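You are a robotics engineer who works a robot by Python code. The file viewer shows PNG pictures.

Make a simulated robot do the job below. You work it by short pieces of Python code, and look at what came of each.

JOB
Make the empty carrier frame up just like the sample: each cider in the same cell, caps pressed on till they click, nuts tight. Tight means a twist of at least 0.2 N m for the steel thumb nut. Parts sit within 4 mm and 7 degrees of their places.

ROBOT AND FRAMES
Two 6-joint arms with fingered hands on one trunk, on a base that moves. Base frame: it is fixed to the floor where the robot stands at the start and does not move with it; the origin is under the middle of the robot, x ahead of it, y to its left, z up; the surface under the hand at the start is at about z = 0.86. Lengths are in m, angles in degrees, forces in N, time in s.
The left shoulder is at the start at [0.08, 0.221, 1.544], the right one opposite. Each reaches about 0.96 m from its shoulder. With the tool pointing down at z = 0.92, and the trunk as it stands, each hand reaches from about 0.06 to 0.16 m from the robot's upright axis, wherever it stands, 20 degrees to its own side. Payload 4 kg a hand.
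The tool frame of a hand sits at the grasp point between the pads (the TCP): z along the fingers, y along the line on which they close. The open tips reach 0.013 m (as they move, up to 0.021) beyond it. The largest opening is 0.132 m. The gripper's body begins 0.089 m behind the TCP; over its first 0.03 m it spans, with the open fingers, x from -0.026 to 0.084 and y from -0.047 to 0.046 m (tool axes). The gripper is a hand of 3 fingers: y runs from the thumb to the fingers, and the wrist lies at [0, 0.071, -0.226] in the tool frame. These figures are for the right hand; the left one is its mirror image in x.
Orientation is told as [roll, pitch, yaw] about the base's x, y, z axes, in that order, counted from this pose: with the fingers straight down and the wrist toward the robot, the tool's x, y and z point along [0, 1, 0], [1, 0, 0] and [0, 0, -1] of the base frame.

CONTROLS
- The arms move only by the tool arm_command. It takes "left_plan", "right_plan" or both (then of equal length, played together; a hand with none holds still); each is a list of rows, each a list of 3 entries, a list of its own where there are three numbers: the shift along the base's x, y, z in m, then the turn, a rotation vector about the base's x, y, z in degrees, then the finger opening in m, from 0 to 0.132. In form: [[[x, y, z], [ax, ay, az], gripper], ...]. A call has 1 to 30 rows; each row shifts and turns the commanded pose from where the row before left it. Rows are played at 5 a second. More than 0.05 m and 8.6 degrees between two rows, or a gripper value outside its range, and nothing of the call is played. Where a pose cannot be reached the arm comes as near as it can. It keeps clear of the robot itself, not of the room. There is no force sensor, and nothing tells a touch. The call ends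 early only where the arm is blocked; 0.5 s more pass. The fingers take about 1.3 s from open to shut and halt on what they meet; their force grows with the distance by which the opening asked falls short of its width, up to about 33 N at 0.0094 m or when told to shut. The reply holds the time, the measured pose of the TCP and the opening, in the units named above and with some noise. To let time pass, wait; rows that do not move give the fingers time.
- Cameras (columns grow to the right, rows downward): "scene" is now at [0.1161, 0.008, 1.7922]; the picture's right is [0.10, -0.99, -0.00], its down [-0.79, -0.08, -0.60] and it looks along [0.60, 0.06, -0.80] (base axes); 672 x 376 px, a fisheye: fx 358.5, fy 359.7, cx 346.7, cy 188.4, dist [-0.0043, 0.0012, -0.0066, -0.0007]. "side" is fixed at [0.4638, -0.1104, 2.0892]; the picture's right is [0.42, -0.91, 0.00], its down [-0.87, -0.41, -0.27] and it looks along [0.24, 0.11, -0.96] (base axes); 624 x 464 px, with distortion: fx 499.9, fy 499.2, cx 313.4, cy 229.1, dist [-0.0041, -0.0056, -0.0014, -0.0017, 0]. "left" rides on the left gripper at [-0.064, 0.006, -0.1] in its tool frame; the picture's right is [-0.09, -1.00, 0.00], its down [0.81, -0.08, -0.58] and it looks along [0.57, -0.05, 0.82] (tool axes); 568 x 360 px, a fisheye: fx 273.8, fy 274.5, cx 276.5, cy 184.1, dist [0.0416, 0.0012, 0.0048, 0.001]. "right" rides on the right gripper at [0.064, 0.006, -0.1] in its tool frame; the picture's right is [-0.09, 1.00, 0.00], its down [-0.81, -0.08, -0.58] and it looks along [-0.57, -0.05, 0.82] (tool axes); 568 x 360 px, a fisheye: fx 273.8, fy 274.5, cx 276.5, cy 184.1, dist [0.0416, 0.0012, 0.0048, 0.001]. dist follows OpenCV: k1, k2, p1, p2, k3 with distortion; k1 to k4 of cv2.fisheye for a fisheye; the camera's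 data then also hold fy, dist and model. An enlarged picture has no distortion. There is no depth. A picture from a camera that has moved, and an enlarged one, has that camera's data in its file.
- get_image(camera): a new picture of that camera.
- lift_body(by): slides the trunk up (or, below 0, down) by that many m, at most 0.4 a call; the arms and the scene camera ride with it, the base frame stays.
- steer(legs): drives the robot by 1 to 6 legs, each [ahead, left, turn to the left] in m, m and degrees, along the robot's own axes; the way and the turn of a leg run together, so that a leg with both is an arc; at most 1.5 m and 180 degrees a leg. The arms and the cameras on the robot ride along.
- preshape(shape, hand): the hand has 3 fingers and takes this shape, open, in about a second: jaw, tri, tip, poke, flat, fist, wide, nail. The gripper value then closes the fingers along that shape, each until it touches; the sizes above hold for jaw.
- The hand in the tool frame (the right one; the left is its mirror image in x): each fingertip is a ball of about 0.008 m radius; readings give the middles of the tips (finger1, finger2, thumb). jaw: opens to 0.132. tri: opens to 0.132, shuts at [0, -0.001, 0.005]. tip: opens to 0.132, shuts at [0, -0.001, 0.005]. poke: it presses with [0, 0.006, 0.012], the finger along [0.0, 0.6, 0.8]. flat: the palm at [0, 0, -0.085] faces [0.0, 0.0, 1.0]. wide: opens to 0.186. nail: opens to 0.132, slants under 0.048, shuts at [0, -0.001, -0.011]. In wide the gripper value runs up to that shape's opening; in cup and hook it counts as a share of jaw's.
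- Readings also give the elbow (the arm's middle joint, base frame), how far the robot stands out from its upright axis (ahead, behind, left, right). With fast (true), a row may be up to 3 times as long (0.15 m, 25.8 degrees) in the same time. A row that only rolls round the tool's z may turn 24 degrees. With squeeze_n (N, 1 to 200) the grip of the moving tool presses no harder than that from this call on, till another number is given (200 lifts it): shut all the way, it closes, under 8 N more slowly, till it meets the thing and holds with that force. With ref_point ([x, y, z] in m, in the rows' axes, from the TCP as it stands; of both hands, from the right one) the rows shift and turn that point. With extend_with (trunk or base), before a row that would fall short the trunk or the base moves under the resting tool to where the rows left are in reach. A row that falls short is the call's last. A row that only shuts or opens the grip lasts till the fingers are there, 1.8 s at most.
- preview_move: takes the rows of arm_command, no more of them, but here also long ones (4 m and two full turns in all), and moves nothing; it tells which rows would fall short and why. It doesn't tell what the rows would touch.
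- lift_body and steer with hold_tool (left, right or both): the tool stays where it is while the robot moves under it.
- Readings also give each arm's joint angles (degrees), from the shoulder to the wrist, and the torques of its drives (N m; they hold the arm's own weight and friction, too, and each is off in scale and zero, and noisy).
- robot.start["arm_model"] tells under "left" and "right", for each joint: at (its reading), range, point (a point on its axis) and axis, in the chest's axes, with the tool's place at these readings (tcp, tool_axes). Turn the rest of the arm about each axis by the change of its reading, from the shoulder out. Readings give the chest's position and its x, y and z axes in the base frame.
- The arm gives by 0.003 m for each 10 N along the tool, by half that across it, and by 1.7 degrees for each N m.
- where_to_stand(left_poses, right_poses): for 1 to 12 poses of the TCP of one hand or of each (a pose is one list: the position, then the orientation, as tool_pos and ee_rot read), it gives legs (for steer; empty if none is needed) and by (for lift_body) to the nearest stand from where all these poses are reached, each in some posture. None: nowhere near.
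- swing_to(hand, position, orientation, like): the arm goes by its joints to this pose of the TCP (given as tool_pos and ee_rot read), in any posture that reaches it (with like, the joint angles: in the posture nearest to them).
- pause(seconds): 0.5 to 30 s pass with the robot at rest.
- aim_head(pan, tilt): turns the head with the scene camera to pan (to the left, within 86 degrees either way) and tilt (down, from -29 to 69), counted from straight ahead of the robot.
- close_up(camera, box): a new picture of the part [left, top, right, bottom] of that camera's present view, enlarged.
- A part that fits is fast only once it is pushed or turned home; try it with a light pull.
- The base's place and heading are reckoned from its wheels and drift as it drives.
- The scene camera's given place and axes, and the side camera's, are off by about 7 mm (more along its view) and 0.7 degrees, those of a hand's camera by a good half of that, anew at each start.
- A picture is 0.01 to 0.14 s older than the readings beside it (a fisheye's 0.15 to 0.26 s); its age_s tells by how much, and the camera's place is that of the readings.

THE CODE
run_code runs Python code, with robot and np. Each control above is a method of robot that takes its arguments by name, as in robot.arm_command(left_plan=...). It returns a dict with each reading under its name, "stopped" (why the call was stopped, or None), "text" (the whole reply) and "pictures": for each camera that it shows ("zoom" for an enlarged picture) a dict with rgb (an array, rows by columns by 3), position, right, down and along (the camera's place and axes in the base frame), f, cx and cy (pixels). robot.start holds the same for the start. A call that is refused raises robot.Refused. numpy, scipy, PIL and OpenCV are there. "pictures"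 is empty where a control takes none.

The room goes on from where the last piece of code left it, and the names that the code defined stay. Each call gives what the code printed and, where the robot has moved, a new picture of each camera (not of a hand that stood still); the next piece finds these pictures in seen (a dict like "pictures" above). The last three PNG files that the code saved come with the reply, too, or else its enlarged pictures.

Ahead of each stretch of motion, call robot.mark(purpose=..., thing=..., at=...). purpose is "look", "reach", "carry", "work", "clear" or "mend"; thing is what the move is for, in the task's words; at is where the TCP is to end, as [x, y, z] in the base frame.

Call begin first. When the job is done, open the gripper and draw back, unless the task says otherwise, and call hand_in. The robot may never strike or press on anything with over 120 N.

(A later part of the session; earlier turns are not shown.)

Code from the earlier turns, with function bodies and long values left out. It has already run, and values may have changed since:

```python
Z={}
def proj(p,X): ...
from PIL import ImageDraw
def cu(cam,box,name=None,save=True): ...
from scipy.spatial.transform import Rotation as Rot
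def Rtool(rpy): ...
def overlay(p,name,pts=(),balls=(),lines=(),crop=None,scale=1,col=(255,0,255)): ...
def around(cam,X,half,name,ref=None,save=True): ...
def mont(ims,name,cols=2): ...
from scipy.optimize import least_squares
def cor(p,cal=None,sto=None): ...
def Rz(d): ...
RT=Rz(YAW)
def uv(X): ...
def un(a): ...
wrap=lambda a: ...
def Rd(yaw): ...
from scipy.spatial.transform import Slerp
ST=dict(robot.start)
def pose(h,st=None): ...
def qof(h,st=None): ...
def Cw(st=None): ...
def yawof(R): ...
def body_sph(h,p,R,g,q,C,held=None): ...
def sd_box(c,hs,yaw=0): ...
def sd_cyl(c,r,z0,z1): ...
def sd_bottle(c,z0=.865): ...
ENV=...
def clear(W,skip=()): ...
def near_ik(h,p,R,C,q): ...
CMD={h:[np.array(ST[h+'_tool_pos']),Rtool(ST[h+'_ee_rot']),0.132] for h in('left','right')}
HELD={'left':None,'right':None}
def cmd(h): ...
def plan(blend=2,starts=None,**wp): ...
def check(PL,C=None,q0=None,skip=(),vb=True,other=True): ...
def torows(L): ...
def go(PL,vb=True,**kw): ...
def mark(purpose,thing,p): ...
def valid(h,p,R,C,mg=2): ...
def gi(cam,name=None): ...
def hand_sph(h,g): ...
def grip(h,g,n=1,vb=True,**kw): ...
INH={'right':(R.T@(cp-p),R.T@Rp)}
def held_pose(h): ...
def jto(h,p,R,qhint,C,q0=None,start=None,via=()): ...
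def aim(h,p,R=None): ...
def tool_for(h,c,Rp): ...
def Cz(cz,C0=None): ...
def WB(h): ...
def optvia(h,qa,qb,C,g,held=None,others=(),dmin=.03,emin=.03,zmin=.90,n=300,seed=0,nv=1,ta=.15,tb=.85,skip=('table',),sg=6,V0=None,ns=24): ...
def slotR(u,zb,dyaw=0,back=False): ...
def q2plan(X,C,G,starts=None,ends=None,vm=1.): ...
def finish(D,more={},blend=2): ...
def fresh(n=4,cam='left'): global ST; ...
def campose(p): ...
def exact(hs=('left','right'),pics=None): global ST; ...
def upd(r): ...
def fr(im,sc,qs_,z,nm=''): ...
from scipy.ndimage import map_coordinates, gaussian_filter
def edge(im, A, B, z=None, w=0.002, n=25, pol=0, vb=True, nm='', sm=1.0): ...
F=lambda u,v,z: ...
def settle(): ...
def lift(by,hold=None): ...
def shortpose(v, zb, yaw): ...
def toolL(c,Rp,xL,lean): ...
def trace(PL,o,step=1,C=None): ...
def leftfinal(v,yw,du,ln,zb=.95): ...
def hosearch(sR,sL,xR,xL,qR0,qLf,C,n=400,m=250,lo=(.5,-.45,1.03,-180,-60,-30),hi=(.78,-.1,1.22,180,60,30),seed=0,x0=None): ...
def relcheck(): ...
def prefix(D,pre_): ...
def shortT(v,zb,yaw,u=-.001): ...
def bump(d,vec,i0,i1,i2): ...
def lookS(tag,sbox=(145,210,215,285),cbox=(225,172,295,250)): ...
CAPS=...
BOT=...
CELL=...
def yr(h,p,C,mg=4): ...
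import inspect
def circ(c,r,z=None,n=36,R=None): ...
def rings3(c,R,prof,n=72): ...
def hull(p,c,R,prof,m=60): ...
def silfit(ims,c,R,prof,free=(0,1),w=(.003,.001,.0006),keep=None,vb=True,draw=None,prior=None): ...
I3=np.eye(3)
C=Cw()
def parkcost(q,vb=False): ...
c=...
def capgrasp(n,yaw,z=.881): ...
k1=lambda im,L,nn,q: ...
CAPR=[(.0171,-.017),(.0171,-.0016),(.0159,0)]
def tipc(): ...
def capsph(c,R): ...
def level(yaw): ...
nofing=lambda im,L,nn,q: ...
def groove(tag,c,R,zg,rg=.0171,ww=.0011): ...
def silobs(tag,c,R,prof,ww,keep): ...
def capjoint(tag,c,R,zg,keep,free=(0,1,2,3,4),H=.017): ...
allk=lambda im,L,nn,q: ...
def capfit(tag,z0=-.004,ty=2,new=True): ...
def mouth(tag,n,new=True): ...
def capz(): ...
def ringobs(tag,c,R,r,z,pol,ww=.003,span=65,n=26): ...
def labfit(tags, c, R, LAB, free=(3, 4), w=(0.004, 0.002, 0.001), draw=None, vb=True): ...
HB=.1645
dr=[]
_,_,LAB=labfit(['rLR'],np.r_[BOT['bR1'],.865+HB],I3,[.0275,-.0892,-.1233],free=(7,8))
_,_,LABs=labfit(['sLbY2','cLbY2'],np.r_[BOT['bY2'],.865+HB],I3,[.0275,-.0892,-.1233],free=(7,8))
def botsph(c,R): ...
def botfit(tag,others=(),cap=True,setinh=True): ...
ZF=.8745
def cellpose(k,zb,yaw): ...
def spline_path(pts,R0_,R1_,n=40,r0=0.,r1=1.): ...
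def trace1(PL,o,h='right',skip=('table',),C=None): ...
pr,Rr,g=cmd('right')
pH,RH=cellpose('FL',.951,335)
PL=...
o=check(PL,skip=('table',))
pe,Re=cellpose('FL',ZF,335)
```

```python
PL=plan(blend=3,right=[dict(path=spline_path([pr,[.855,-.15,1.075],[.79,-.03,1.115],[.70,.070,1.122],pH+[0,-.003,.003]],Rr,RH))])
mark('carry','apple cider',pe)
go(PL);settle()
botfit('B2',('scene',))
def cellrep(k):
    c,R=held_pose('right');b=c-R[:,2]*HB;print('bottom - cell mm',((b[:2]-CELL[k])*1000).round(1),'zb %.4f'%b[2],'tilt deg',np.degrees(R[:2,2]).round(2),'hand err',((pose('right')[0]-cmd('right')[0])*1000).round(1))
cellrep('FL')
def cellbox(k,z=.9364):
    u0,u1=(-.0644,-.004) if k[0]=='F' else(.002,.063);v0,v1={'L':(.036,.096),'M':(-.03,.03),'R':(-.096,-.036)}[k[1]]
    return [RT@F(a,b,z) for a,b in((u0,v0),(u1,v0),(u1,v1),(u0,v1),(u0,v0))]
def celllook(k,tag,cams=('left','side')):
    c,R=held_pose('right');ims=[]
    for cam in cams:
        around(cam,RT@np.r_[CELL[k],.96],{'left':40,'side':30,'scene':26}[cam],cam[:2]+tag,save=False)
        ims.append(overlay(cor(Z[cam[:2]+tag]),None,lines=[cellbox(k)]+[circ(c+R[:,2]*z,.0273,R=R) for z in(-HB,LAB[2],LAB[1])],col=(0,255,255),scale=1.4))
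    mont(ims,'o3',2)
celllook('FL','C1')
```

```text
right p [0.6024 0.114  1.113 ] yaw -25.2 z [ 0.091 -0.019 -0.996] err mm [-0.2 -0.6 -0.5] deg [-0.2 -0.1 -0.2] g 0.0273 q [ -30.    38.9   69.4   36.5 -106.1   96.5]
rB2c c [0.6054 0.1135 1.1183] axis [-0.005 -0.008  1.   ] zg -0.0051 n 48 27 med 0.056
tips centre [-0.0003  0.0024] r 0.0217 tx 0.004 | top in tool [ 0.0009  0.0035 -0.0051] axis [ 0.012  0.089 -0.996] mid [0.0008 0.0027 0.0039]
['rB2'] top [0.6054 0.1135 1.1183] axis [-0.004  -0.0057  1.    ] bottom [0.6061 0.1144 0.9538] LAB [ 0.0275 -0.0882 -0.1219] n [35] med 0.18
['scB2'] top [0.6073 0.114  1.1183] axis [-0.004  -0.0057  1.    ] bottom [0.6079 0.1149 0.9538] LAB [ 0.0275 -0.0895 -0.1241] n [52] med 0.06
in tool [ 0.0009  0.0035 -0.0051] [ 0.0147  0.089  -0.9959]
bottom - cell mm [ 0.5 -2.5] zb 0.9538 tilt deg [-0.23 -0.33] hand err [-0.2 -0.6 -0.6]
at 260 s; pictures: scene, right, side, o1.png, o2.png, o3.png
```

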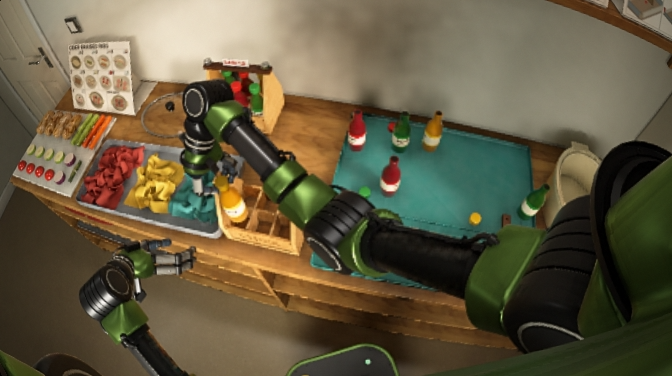

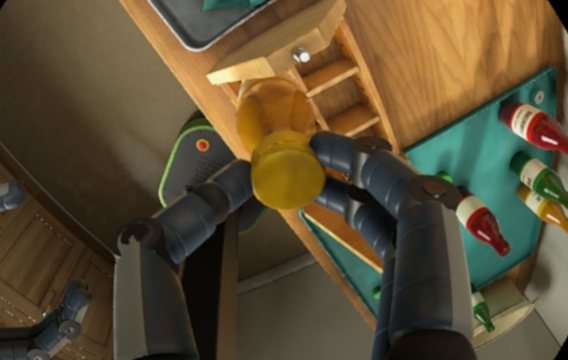

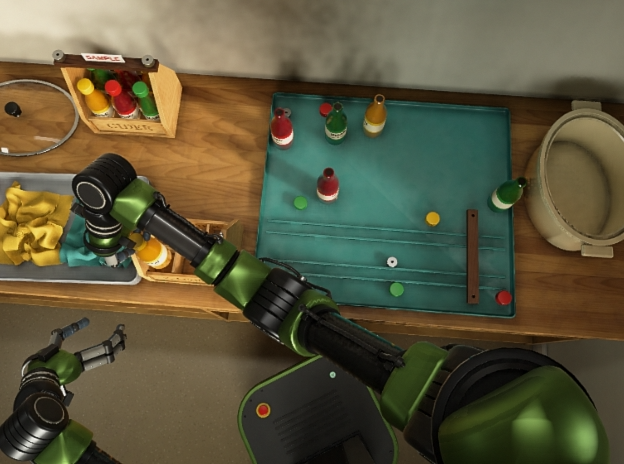

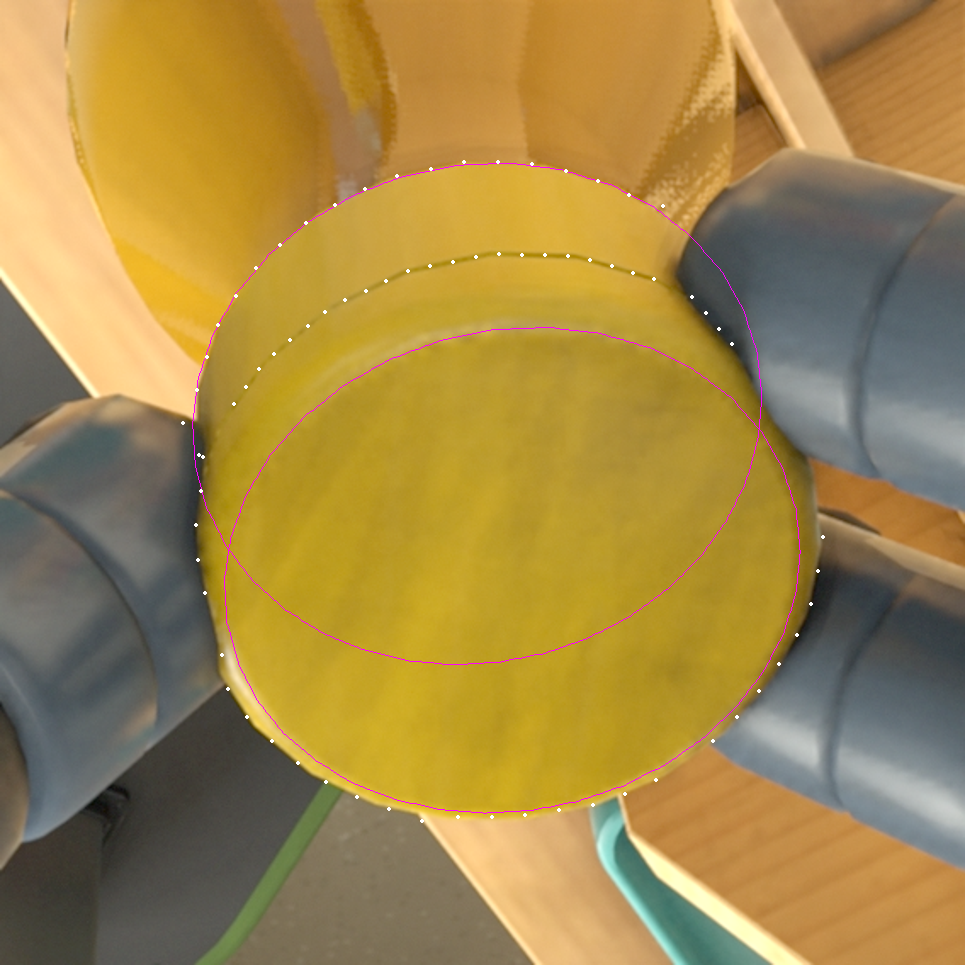

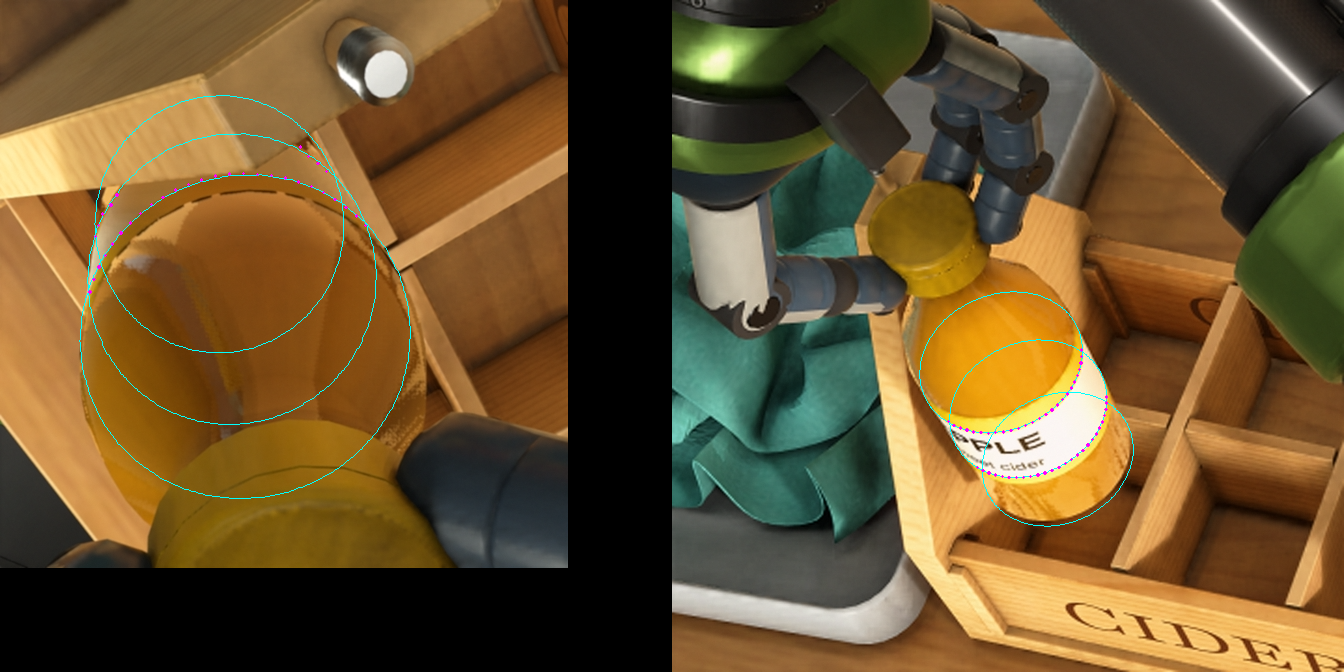

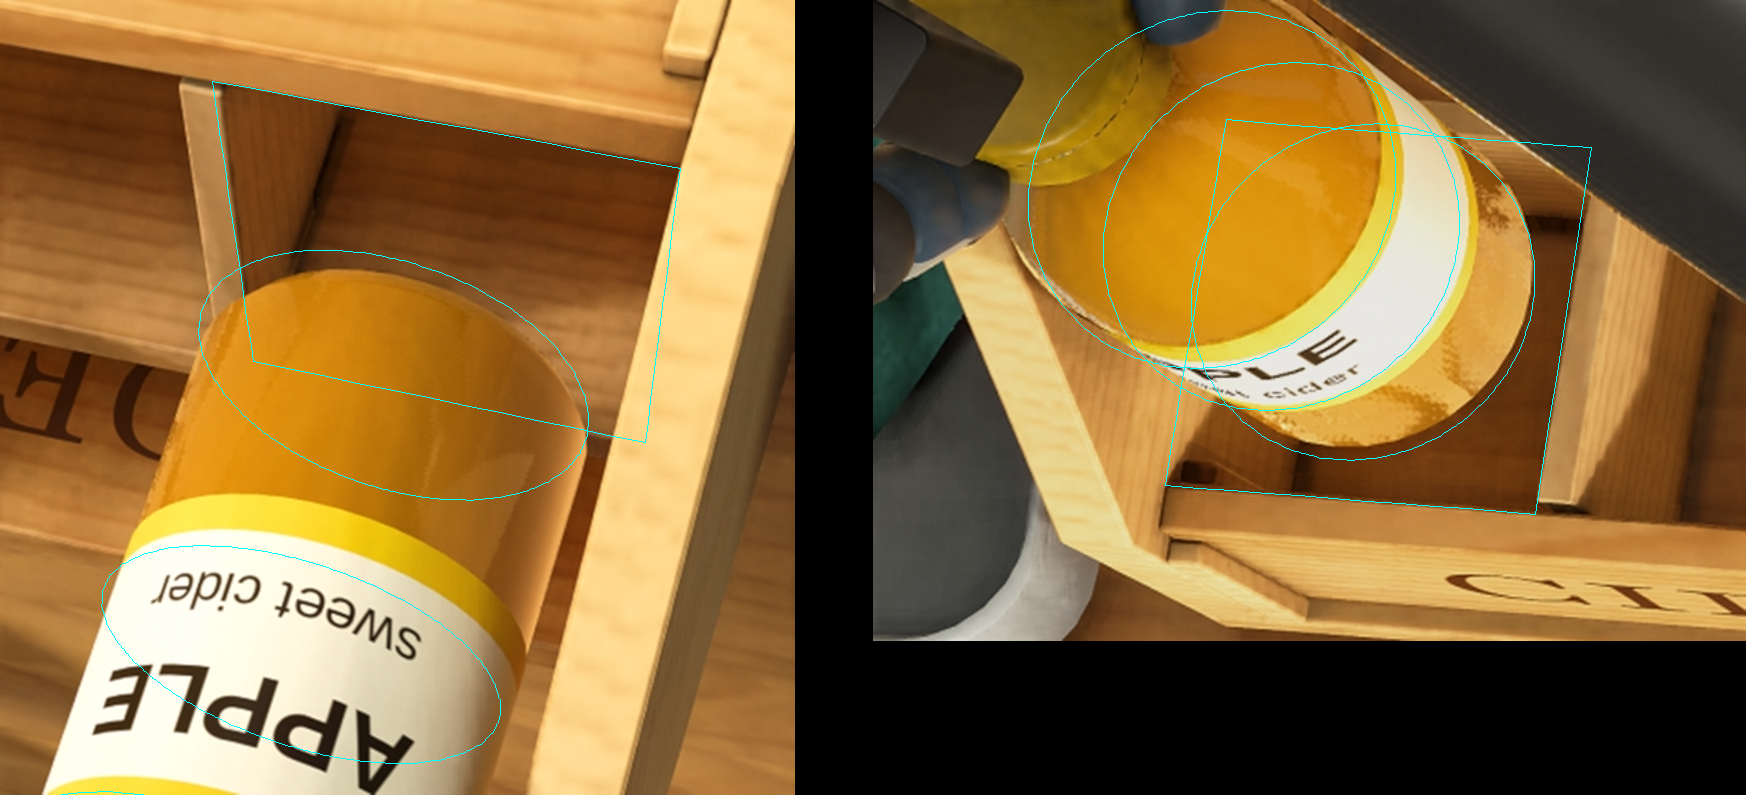

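```python
exact();cellrep('FL')
def lower_bottle(k,d=(0,0),zmid=.926):
    c,R=held_pose('right');Rp=Rot.from_rotvec(np.cross(R[:,2],[0,0,1])).as_matrix()@R
    xy_=CELL[k]+np.array(d);pT,Rt=tool_for('right',np.r_[xy_,.944+HB],Rp);a=aim('right',pT,Rt)
    go(plan(blend=1,right=[dict(**a,v=.2,n=1.5),dict(p=a['p']-[0,0,.944-zmid],v=.25)]),vb=False);cellrep(k)
    e=(pose('right')[0]-cmd('right')[0])[2]
    if e>.003: print('resists',e);return False
    c,R=held_pose('right');dz=c[2]-HB-ZF+e*0
    p0=cmd('right')[0];go(plan(blend=1,right=[dict(p=p0-[0,0,dz-.008],v=.5),dict(p=p0-[0,0,dz+.003],v=.15)]),vb=False);cellrep(k);print('torques',ST['right_joint torques']);return True
ok=lower_bottle('FL',d=(-.0006,-.0002))
celllook('FL','C2')
```

```text
bottom - cell mm [ 0.5 -2.5] zb 0.9538 tilt deg [-0.23 -0.33] hand err [-0.2 -0.6 -0.6]
bottom - cell mm [-0.4  0.2] zb 0.9246 tilt deg [-0.08 -0.16] hand err [-0.3 -0.6 -2. ]
bottom - cell mm [-0.4  0.9] zb 0.8744 tilt deg [-0.13 -0.23] hand err [-0.4 -0.1  1. ]
torques [-0.41, 19.68, -1.26, 6.33, 0.4, 0.09, -0.14]
at 263 s; pictures: scene, right, side, o3.png
```

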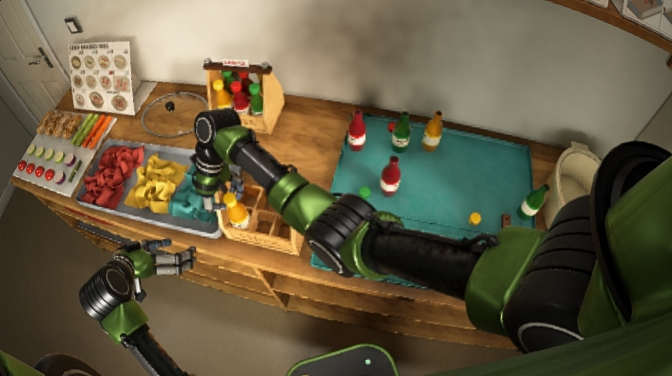

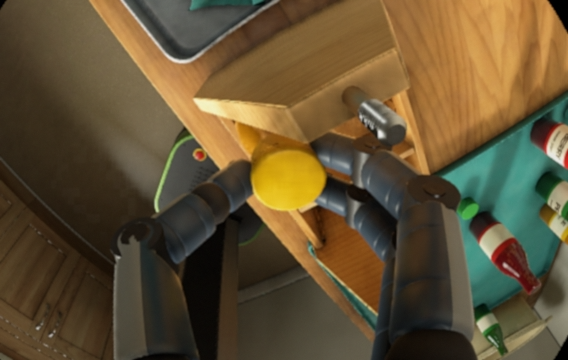

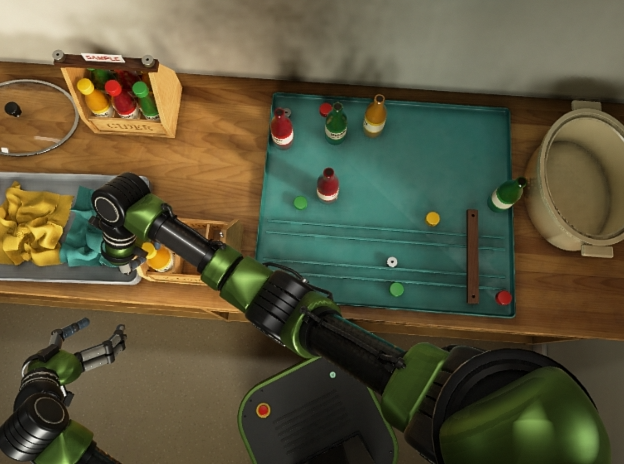

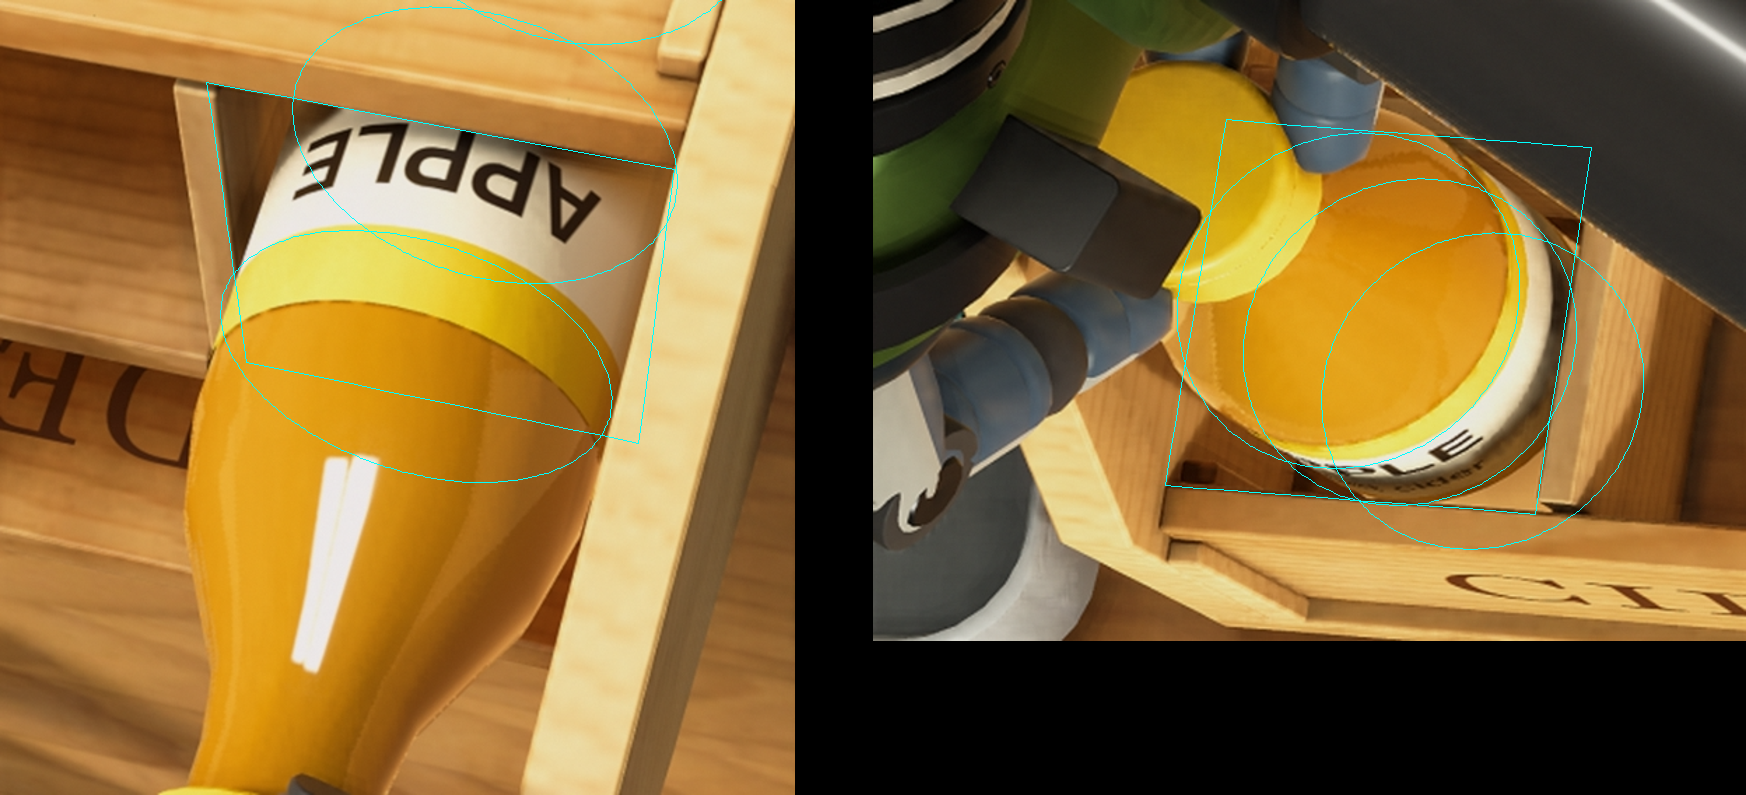

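```python
cR=np.r_[CAPS['R2'],.8818]
around('side',RT@np.r_[CAPS['R2'],.87],22,'sR2',save=False)
P=cor(Z['sR2']);q=dict(P);q['rgb']=np.clip((P['rgb']/255.)**.6*330,0,255).astype('uint8')
Ls=[[RT@np.array([cR[0]+a,cR[1]+b,.865]) for b in(-.04,.04)] for a in(-.04,-.02,0,.02,.04)]+[[RT@np.array([cR[0]+a,cR[1]+b,.865]) for a in(-.05,.04)] for b in(-.04,-.02,0,.02,.04)]
overlay(q,'o1',lines=Ls+[circ(cR,.0171,.865)],scale=1.8,col=(255,255,0))
overlay(q,'o2',scale=1.8)
print(uv(P['position']))
for cz in(1.543,1.45,1.35): print(cz,yr('right',np.r_[CAPS['R2'],.881],Cz(cz)),yr('right',np.r_[CAPS['R2'],.93],Cz(cz)))
```

```text
[ 0.3976 -0.2625  2.0872]
1.543 [(12, 124), (140, 252)] [(24, 120), (140, 236)]
1.45 [(36, 120), (140, 228)] [(44, 120), (144, 216)]
1.35 [(56, 120), (144, 208)] [(68, 116), (144, 196)]
at 263 s; pictures: o1.png, o2.png
```

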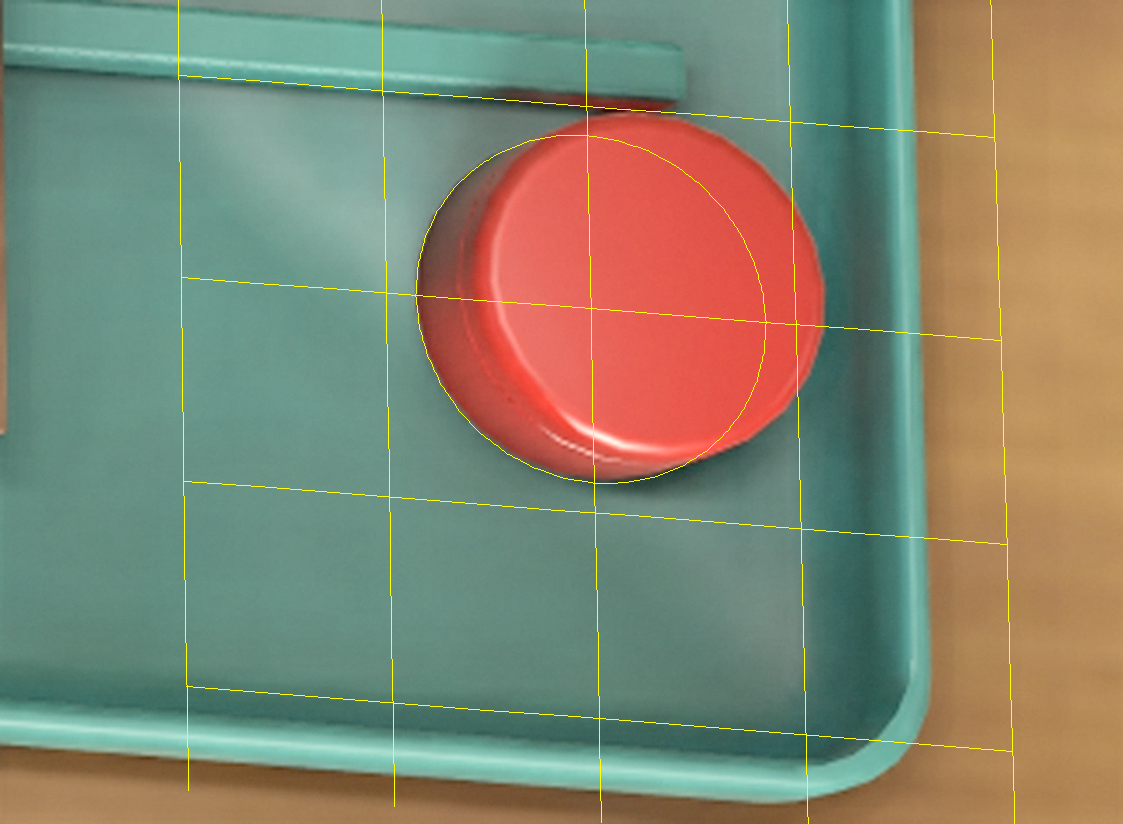

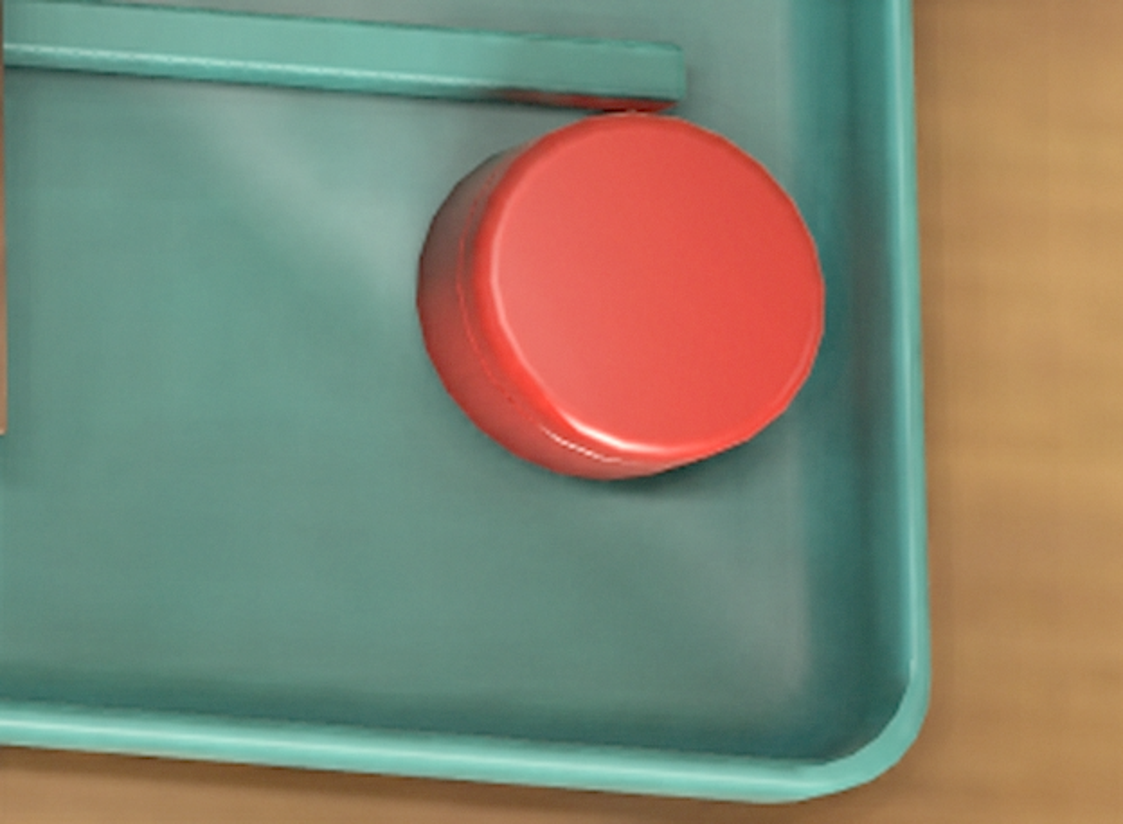

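```python
cR=np.r_[CAPS['R2'],0]
rib=sd_box(cR+[.0225,.15-.0065,.8688],(.0025,.15,.0039));rimR=sd_box(cR+[.1,-.0265,.87],(.2,.002,.0065));rimF=sd_box(cR+[-.046,.1,.87],(.002,.2,.0065));capf=sd_cyl(cR,.0171,.865,.8818)
def tipS(p,R,g):
    S=hand_sph('right',g);S=S[S[:,2]>-.03];return np.c_[S[:,:3]@R.T+p,S[:,3]]
best=[]
for yaw in(144,147,150,153,156):
  for g in(.038,.041,.044,.047):
    for dx in(-.004,-.002,0,.002,.004):
      for dy in(-.004,-.002,0,.002):
        R=Rd(yaw);p=cR+[0,0,.8825]+R[:,0]*dx+R[:,1]*dy;W=tipS(p,R,g);d=[(f(W[:,:3])-W[:,3]).min() for f in(rib,rimR,rimF,capf)]
        W=tipS(p,R,.028);d+=[(f(W[:,:3])-W[:,3]).min()+.001 for f in(rib,rimR)]
        best.append((round(min(d),4),yaw,g,dx,dy,np.round(np.array(d)*1000,1)))
best.sort(key=lambda x:-x[0])
for b in best[:8]: print(b)
for b in [b for b in best if b[3]==0][:4]: print(b)
for n,z in(('bR1',1.03),('bR1',1.085)): print(n,z,yr('right',np.r_[BOT[n],z],Cw()))
for z in(1.034,1.115): print('FM',z,yr('right',np.r_[CELL['FM'],z],Cw()))
```

```text
(np.float64(0.0014), 150, 0.038, 0.002, 0, array([2.2, 1.4, 4.7, 2. , 1.4, 4.9]))
(np.float64(0.0013), 150, 0.041, 0.002, 0.002, array([2. , 1.6, 2.7, 1.5, 1.3, 5.9]))
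(np.float64(0.0012), 156, 0.038, 0.004, 0, array([1.7, 2. , 4. , 2.2, 1.2, 5. ]))
(np.float64(0.0012), 156, 0.041, 0.004, 0, array([2.2, 1.4, 3.3, 3.7, 1.2, 5. ]))
(np.float64(0.0012), 156, 0.041, 0.004, 0.002, array([1.5, 2.2, 1.7, 1.7, 1.2, 5.8]))
(np.float64(0.0011), 153, 0.038, 0.002, -0.002, array([2. , 1.7, 5.9, 1.8, 1.1, 4.9]))
(np.float64(0.0011), 156, 0.038, 0.004, -0.002, array([2.4, 1.2, 5.3, 1.1, 1.7, 4.2]))
(np.float64(0.001), 144, 0.038, -0.002, -0.002, array([2.4, 1.2, 8.2, 1.8, 1. , 5.1]))
(np.float64(0.001), 144, 0.041, 0, 0.002, array([2.5, 1. , 4.1, 1.4, 1.4, 5.8]))
(np.float64(0.0008), 144, 0.038, 0, 0, array([2.8, 0.8, 6. , 1.9, 1.6, 4.7]))
(np.float64(0.0008), 147, 0.038, 0, -0.002, array([2.7, 0.8, 7. , 2.6, 1.4, 4.5]))
(np.float64(0.0008), 147, 0.038, 0, 0, array([1.8, 1.9, 5.7, 1.9, 0.8, 5.6]))
bR1 1.03 [(104, 188), (212, 296)]
bR1 1.085 [(116, 188), (216, 284)]
FM 1.034 [(140, 232), (256, 344)]
FM 1.115 [(156, 228), (256, 328)]
at 263 s; pictures: none, as the robot has not moved
```

```python
ENV['FL']=sd_bottle(CELL['FL'],ZF);HELD['right']=None
C=Cw();pr,Rr,_=cmd('right')
Rg=Rd(150);pg=cR+[0,0,.8825]+Rg[:,0]*.002;pHv=pg+[0,0,.035]
pUp=pr+[0,0,.045];qUp=near_ik('right',pUp,Rr,C,qof('right'))
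qE=[q for q in valid('right',pHv+[0,0,.03],Rg,C) if q[4]<0][0];print(qUp,qE)
V,cb=optvia('right',qUp,qE,C,.046,others=[WB('left')],dmin=.05,emin=.03,zmin=.93,ta=.08,tb=.95,n=250);print(V,cb)
path=jto('right',pHv+[0,0,.03],Rg,qE,C,q0=qUp,start=(pUp,Rr),via=V)
PL=plan(blend=2,starts={'right':(pr,Rr,.048)},right=[dict(p=pUp,g=.048,v=.7),dict(path=path,g=.04),dict(p=pHv,v=.6)])
o=check(PL,skip=('table',));trace1(PL,o)
```

```text
[ -30.0068   38.6045   63.6943   36.0146 -101.7371   93.1079] [ 84.171  -13.7015 110.7595  16.9739 -60.6427 153.03  ]
[array([  11.1779,   12.866 ,  102.938 ,   33.1671, -105.9599,  130.8932])] (np.float64(34.93716961989117), 0.179, 0.03, np.float64(0.943), np.float64(31.1))
right rows 29 margin (9.4, 11.0, 'j4') clear (0.0059, 'FL', 7, 0.0) maxstep 5 q [ 84. -14. 106.  18. -56. 151.]
arm-arm [ 0.0989 23.     19.      1.    ]
0 [0.602 0.118 1.033] yaw 335 g 0.048 5.9 FL 7 zmin 1.017
1 [0.602 0.118 1.04 ] yaw 335 g 0.048 5.9 FL 7 zmin 1.025
2 [0.604 0.116 1.059] yaw 335 g 0.048 11.1 FL 23 zmin 1.044
3 [0.619 0.1   1.073] yaw 331 g 0.048 17.0 FL 23 zmin 1.058
4 [0.645 0.07  1.073] yaw 325 g 0.048 21.0 FL 23 zmin 1.057
5 [0.672 0.034 1.07 ] yaw 318 g 0.047 47.4 wallR 15 zmin 1.054
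6 [ 0.694 -0.005  1.067] yaw 311 g 0.047 35.5 wallR 15 zmin 1.052
7 [ 0.713 -0.045  1.066] yaw 304 g 0.047 30.8 wallR 23 zmin 1.050
8 [ 0.726 -0.087  1.065] yaw 296 g 0.046 37.1 wallR 23 zmin 1.049
9 [ 0.736 -0.128  1.065] yaw 288 g 0.046 54.6 wallR 19 zmin 1.048
10 [ 0.74  -0.168  1.065] yaw 281 g 0.046 72.2 bR1 7 zmin 1.049
11 [ 0.74  -0.207  1.067] yaw 273 g 0.045 56.3 bR1 7 zmin 1.050
12 [ 0.74  -0.244  1.066] yaw 266 g 0.045 57.6 bR1 7 zmin 1.049
13 [ 0.746 -0.278  1.06 ] yaw 258 g 0.045 49.6 bR1 23 zmin 1.043
14 [ 0.753 -0.312  1.05 ] yaw 250 g 0.044 35.0 bR1 21 zmin 1.033
15 [ 0.758 -0.346  1.04 ] yaw 242 g 0.044 33.0 bR1 19 zmin 1.023
16 [ 0.76  -0.381  1.03 ] yaw 234 g 0.044 52.8 bR1 19 zmin 1.013
17 [ 0.759 -0.416  1.02 ] yaw 226 g 0.043 87.6 bR1 19 zmin 1.004
18 [ 0.755 -0.451  1.011] yaw 219 g 0.043 126.7 Y2 7 zmin 0.995
19 [ 0.748 -0.486  1.002] yaw 211 g 0.043 112.0 Y2 23 zmin 0.986
20 [ 0.737 -0.52   0.994] yaw 203 g 0.042 96.5 Y2 23 zmin 0.978
21 [ 0.724 -0.553  0.986] yaw 195 g 0.042 89.1 Y2 23 zmin 0.971
22 [ 0.707 -0.584  0.978] yaw 187 g 0.042 82.0 handle 7 zmin 0.963
23 [ 0.687 -0.614  0.971] yaw 180 g 0.041 69.6 handle 23 zmin 0.956
24 [ 0.664 -0.642  0.964] yaw 172 g 0.041 63.3 handle 23 zmin 0.950
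25 [ 0.638 -0.668  0.958] yaw 164 g 0.041 60.0 handle 15 zmin 0.944
26 [ 0.611 -0.691  0.952] yaw 156 g 0.040 57.5 R2 7 zmin 0.939
27 [ 0.592 -0.704  0.939] yaw 151 g 0.040 45.4 R2 7 zmin 0.926
28 [ 0.586 -0.708  0.924] yaw 150 g 0.040 31.6 R2 23 zmin 0.912
29 [ 0.586 -0.708  0.918] yaw 150 g 0.040 25.1 R2 23 zmin 0.905
at 263 s; pictures: none, as the robot has not moved
```

```python
def yawpath(pts,R0_,R1_,dyaw,n=60,r0=0.,r1=1.,pw=1):
    from scipy.interpolate import CubicSpline
    pts=np.array(pts,float);s=np.r_[0,np.cumsum(np.linalg.norm(np.diff(pts,axis=0),axis=1)**.75)];P=CubicSpline(s,pts,bc_type='natural')(np.linspace(0,s[-1],n+1))
    d=np.r_[0,np.cumsum(np.linalg.norm(np.diff(P,axis=0),axis=1))];t=np.clip((d/d[-1]-r0)/(r1-r0),0,1)**pw
    dyaw=dyaw+wrap(yawof(R1_)-yawof(R0_)-dyaw);Rs=Slerp([0,1],Rot.from_matrix([R0_,Rz(-dyaw)@R1_]))(t).as_matrix()
    return [(p,Rz(dyaw*x)@R) for p,R,x in zip(P[1:],Rs[1:],t[1:])]
path=yawpath([pUp,[.585,.04,1.12],[.575,-.08,1.125],[.59,-.42,1.03],[.587,-.68,.955],pHv+[0,0,.012]],Rr,Rg,-185)
PL=plan(blend=2,starts={'right':(pr,Rr,.048)},right=[dict(p=pUp,g=.048,v=.7),dict(path=path,g=.039),dict(p=pHv,v=.6)])
o=check(PL,skip=('table',));trace1(PL,o)
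```

```text
right rows 28 margin (9.1, 6.0, 'j4') clear (0.0059, 'FL', 7, 0.0) maxstep 12 q [ 84. -14. 106.  18. -56. 151.]
arm-arm [ 0.0901  7.     19.      4.    ]
0 [0.602 0.118 1.033] yaw 335 g 0.048 5.9 FL 7 zmin 1.017
1 [0.602 0.118 1.04 ] yaw 335 g 0.048 5.9 FL 7 zmin 1.025
2 [0.602 0.116 1.06 ] yaw 334 g 0.048 13.8 FL 23 zmin 1.045
3 [0.598 0.102 1.085] yaw 331 g 0.048 33.3 FL 23 zmin 1.070
4 [0.592 0.074 1.104] yaw 324 g 0.047 55.5 FL 23 zmin 1.089
5 [0.586 0.041 1.118] yaw 316 g 0.047 59.9 wallR 15 zmin 1.103
6 [0.581 0.006 1.126] yaw 308 g 0.047 44.3 wallR 7 zmin 1.111
7 [ 0.577 -0.03   1.128] yaw 301 g 0.046 33.8 wallR 7 zmin 1.114
8 [ 0.576 -0.067  1.126] yaw 293 g 0.046 50.2 wallR 7 zmin 1.104
9 [ 0.575 -0.103  1.121] yaw 285 g 0.046 61.8 wallR 23 zmin 1.096
10 [ 0.576 -0.139  1.113] yaw 277 g 0.045 69.8 wallR 20 zmin 1.091
11 [ 0.577 -0.174  1.104] yaw 270 g 0.045 77.0 wallR 19 zmin 1.089
12 [ 0.579 -0.209  1.093] yaw 262 g 0.044 96.7 wallR 19 zmin 1.079
13 [ 0.581 -0.244  1.083] yaw 254 g 0.044 125.1 wallR 19 zmin 1.069
14 [ 0.583 -0.279  1.072] yaw 246 g 0.044 158.8 wallR 19 zmin 1.058
15 [ 0.585 -0.314  1.061] yaw 239 g 0.043 185.8 G2 7 zmin 1.047
16 [ 0.587 -0.349  1.05 ] yaw 231 g 0.043 163.7 G2 7 zmin 1.036
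17 [ 0.589 -0.384  1.04 ] yaw 223 g 0.043 147.2 G2 7 zmin 1.026
18 [ 0.59 -0.42  1.03] yaw 216 g 0.042 136.7 G2 7 zmin 1.017
19 [ 0.591 -0.455  1.022] yaw 208 g 0.042 126.8 G2 23 zmin 1.008
20 [ 0.591 -0.491  1.013] yaw 200 g 0.041 121.8 G2 23 zmin 1.000
21 [ 0.591 -0.527  1.005] yaw 192 g 0.041 127.0 G2 23 zmin 0.992
22 [ 0.59  -0.563  0.997] yaw 185 g 0.041 105.4 handle 7 zmin 0.984
23 [ 0.59  -0.598  0.988] yaw 177 g 0.040 89.4 handle 7 zmin 0.975
24 [ 0.589 -0.633  0.976] yaw 169 g 0.040 76.9 handle 23 zmin 0.964
25 [ 0.588 -0.666  0.961] yaw 161 g 0.040 62.3 handle 15 zmin 0.949
26 [ 0.586 -0.693  0.941] yaw 154 g 0.039 46.8 R2 23 zmin 0.928
27 [ 0.586 -0.707  0.924] yaw 151 g 0.039 30.6 R2 23 zmin 0.911
28 [ 0.586 -0.708  0.918] yaw 150 g 0.039 25.0 R2 23 zmin 0.905
at 263 s; pictures: none, as the robot has not moved
```

```python
mark('clear','apple cider',pUp)
grip('right',.048,vb=False)
mark('reach','red cap',pg)
go(PL);settle()
def caplook(n,tag,extra=()):
    c0=np.r_[CAPS[n],.8818];u,v=proj(cor(gi('right')),RT@(c0-[0,0,.008]))[0];cu('right',[u-55,v-55,u+55,v+55],tag,False);dr=[]
    kp=lambda im,L,nn,q:~((nn[:,0]>.8)&(nn[:,1]>-.2))
    c,_=silfit([tag],c0,I3,CAPR,w=(.003,.0015,.0006),keep=kp,draw=dr);print('cap moved by',((c-c0)*1000).round(1));dr[0].save('o1.png');return c
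c=caplook('R2','rR2')
cu('right',[195,55,375,235],'rR2w',False);P=cor(Z['rR2w']);q=dict(P);q['rgb']=np.clip((P['rgb']/255.)**.6*330,0,255).astype('uint8')
c=c*[1,1,0];W=tipS(pg+c-cR,Rg,.039)
Ls=[[RT@(c+[a,b,.8727]) for a,b in((.02,.05),(.02,-.0065),(.025,-.0065),(.025,.05))],[RT@(c+[a,-.0245,.8765]) for a in(-.035,.07)],[RT@(c+[-.044,b,.8765]) for b in(-.02,.06)]]
overlay(q,'o2',lines=Ls+[circ(c,.0171,.865)],balls=[(RT@w[:3],w[3]) for w in W if w[3]<.0081],scale=1.8,col=(255,255,0))
```

```text
right p [ 0.5861 -0.3372  1.0539] yaw -126.0 z [-0.015 -0.035 -0.999] err mm [  0.3 371.1 136.4] deg [-1.   2.2 84. ] g 0.0437 q [ 16.3 -25.4 137.7  23.  -81.8 143.2]
Traceback (most recent call last):
  File "code213", line 9, in <module>
    c=caplook('R2','rR2')
  File "code213", line 6, in caplook
    c0=np.r_[CAPS[n],.8818];u,v=proj(cor(gi('right')),RT@(c0-[0,0,.008]))[0];cu('right',[u-55,v-55,u+55,v+55],tag,False);dr=[]
                                                                             ~~^^^^^^^^^^^^^^^^^^^^^^^^^^^^^^^^^^^^^^^^^
  File "code6", line 4, in cu
    r=robot.close_up(camera=cam,box=[int(round(b)) for b in box])
Refused: -149 is not a number from 0 to 360
at 269 s; pictures: scene, right, side
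```

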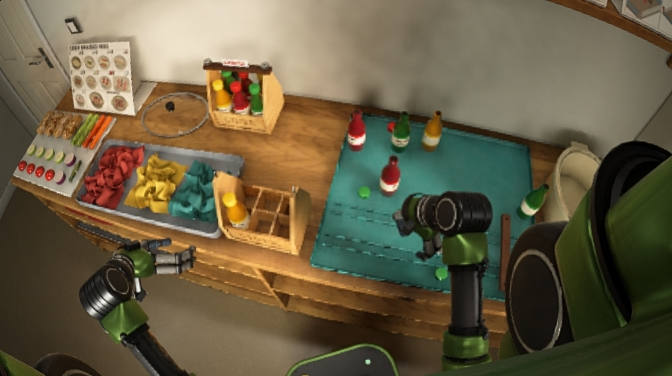

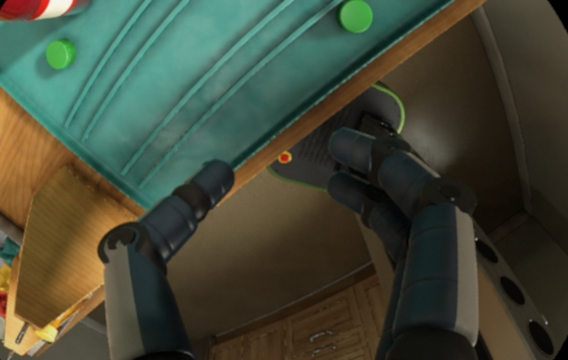

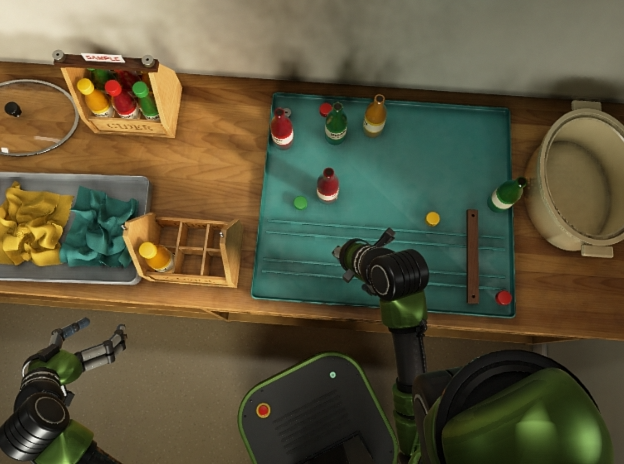

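```python
print(ST['text'][:1500])
exact();CMD['right']=[np.array(ST['right_tool_pos']),Rtool(ST['right_ee_rot']),.0433]
def prev(PL):
    RR={h:torows(L)[0] for h,L in PL.items()};r=robot.preview_move(**{h+'_plan':x[:30] for h,x in RR.items()});print(r['text'][:900]);return r
p0,R0c,_=cmd('right')
for via in([[.59,-.42,1.03]],[[.63,-.42,1.0]]):
    path=yawpath([p0]+via+[[.595,-.67,.955],pHv+[0,0,.012]],R0c,Rg,-84)
    PL=plan(blend=2,right=[dict(path=path,g=.039),dict(p=pHv,v=.6)])
    o=check(PL,skip=('table',));print([round(q[2]) for q in o['right']['qs'][::2]]);r=prev(PL)
```

```text
clock: 268.8
left_tool_pos: [0.3478, 0.2926, 1.1051]
left_ee_rot: [43.2, -13.6, -80.5]
left_grip_width: 0.0697
left_shape: jaw
left_fingertips: [[-0.0121, 0.0437, 0.0046], [0.0126, 0.0422, 0.0051], [0.0004, -0.0444, 0.0039]]
left_joint angles: [24.5, -16.5, 0.0, 131.7, 17.1, -72.0, -134.0]
left_joint torques: [-0.49, 5.56, 0.54, 7.87, 0.39, 0.47, 0.01]
left_elbow: [0.1192, -0.0818, 1.1693]
right_tool_pos: [0.6656, -0.1125, 1.0541]
right_ee_rot: [0.4, -1.9, -105.8]
right_grip_width: 0.0437
right_shape: jaw
right_fingertips: [[0.0116, 0.0298, 0.0052], [-0.012, 0.0291, 0.0051], [-0.0001, -0.0304, 0.0045]]
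right_joint angles: [16.3, -25.4, 0.0, 137.7, 23.0, -81.7, 143.3]
right_joint torques: [0.35, 1.19, -1.41, 7.71, 0.29, 0.45, -0.18]
right_elbow: [0.3735, -0.3627, 1.1859]
trunk travel left (down, up): [-0.795, 0.045]
robot x, y, heading: [0.258, -0.2143, 50.7]
stands out: [0.494, 0.29, 0.38, 0.341]
chest position: [0.256, -0.2124, 1.5418]
chest axes: [[0.6307, 0.776, -0.0007], [-0.776, 0.6307, -0.0001], [0.0004, 0.0006, 1.0]]
head pan, tilt: [-18.0, 59.9]
right rows 14 margin (9.2, 0.5, 'j2') clear (0.025, 'R2', 23, 14.0) maxstep 8 q [ 84. -14. 106.  18. -56. 152.]
arm-arm [ 0.1464 34.     34.      6.5   ]
[138, 138, 138, 137, 135, 134, 132, 129, 126, 123, 119, 115, 110, 107, 106]
right hand would fall short: row 1, 2, 3, 4, 5, 6, 7, 8, 9, 10, 11, 12, 13, 14 (row 1: the arm would meet the robot's body; short by 0.007 m and 2.0 degrees; another posture of the arm reaches the last pose; with extend_with the robot looks for a place from which the rows are in reach)
right fingertips at the last pose, as now bent (base frame): [[0.761, -0.467, 0.912], [0.766, -0.444, 0.911], [0.823, -0.466, 0.913]]
right rows 14 margin (9.6, 0.5, 'j2') clear (0.025, 'R2', 23, 14.0) maxstep 7 q [ 84. -14. 106.  18. -56. 152.]
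arm-arm [ 0.1692 34.     34.      7.5   ]
[138, 137, 134, 131, 128, 126, 125, 124, 122, 121, 118, 115, 110, 107, 106]
right hand would fall short: row 1, 2, 3, 4, 5, 6, 7, 8, 9, 10, 11, 12, 13, 14 (row 1: the arm would meet the robot's body; short by 0.005 m and 1.0 degrees; another posture of the arm reaches the last pose; with extend_with the robot looks for a place from which the rows are in reach)
right fingertips at the last pose, as now bent (base frame): [[0.761, -0.467, 0.912], [0.766, -0.444, 0.911], [0.823, -0.466, 0.913]]
at 269 s; pictures: scene, side
```

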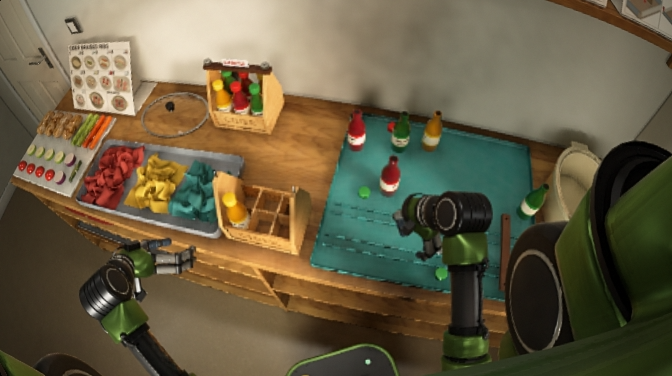

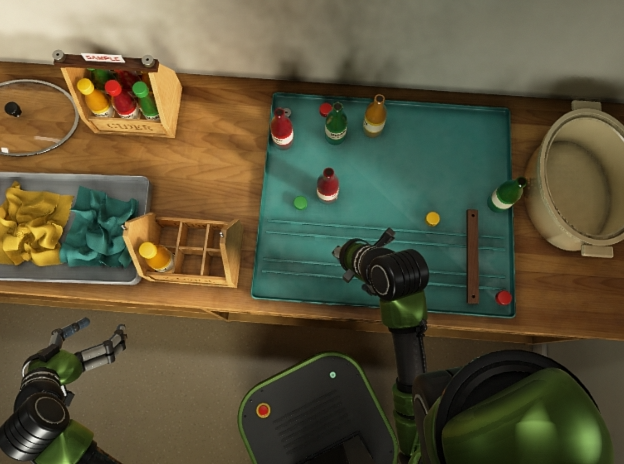

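```python
for via in([[.63,-.37,1.03],[.67,-.47,1.0],[.64,-.62,.97]],[[.65,-.37,1.03],[.70,-.47,1.0],[.66,-.63,.97]],[[.66,-.36,1.03],[.73,-.47,1.0],[.68,-.64,.97]]):
    path=yawpath([p0]+via+[pHv+[0,0,.012]],R0c,Rg,-84)
    PL=plan(blend=1,right=[dict(path=path,g=.039),dict(p=pHv,v=.6),dict(p=pg)])
    o=check(PL,skip=('table',));print([tuple(q[:2].round().astype(int).tolist()) for q in o['right']['qs'][::2]]);r=prev(PL)
print({k:v for k,v in r.items() if k!='text'})
```

```text
right rows 13 margin (10.3, 0.5, 'j2') clear (0.0032, 'R2', 23, 13.0) maxstep 7 q [ 84. -13. 100.  19. -50. 150.]
arm-arm [ 0.2047 34.     34.      7.5   ]
[(16, -25), (19, -24), (25, -21), (31, -19), (38, -18), (45, -17), (52, -17), (58, -16), (65, -16), (71, -15), (77, -15), (83, -14), (84, -13), (84, -13)]
right hand would fall short: row 1, 2, 3, 4, 5, 6, 7, 8, 9, 10, 11, 12, 13 (row 1: the arm would meet the robot's body; short by 0.017 m and 3.0 degrees; another posture of the arm reaches the last pose; with extend_with the robot looks for a place from which the rows are in reach)
right fingertips at the last pose, as now bent (base frame): [[0.761, -0.467, 0.877], [0.766, -0.444, 0.876], [0.823, -0.466, 0.878]]
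right rows 13 margin (10.5, 0.5, 'j2') clear (0.0032, 'R2', 23, 13.0) maxstep 7 q [ 84. -13. 100.  19. -50. 150.]
arm-arm [ 0.2151 34.     34.     11.    ]
[(16, -25), (18, -23), (23, -19), (29, -16), (36, -14), (42, -13), (49, -12), (56, -12), (63, -12), (70, -12), (76, -13), (82, -14), (84, -13), (84, -13)]
right hand would fall short: row 1 (row 1: the arm would meet the robot's body; short by 0.014 m and 2.0 degrees; another posture of the arm reaches the last pose; with extend_with the robot looks for a place from which the rows are in reach)
right fingertips at the last pose, as now bent (base frame): [[0.761, -0.467, 0.877], [0.766, -0.444, 0.876], [0.823, -0.466, 0.878]]
right rows 14 margin (10.6, 0.5, 'j2') clear (0.0032, 'R2', 23, 14.0) maxstep 7 q [ 84. -13. 100.  19. -50. 150.]
arm-arm [ 0.2164 34.     34.     12.5   ]
[(16, -25), (18, -23), (21, -18), (26, -14), (32, -11), (38, -9), (44, -8), (51, -7), (57, -8), (64, -8), (70, -10), (77, -12), (82, -13), (84, -13), (84, -13)]
every row is in reach
right fingertips at the last pose, as now bent (base frame): [[0.761, -0.467, 0.877], [0.766, -0.444, 0.876], [0.823, -0.466, 0.878]]
{'stopped': None, 'every row is in reach': '', 'right fingertips at the last pose, as now bent (base frame)': [[0.761, -0.467, 0.877], [0.766, -0.444, 0.876], [0.823, -0.466, 0.878]], 'pictures': {}}
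at 269 s; pictures: scene, side
```

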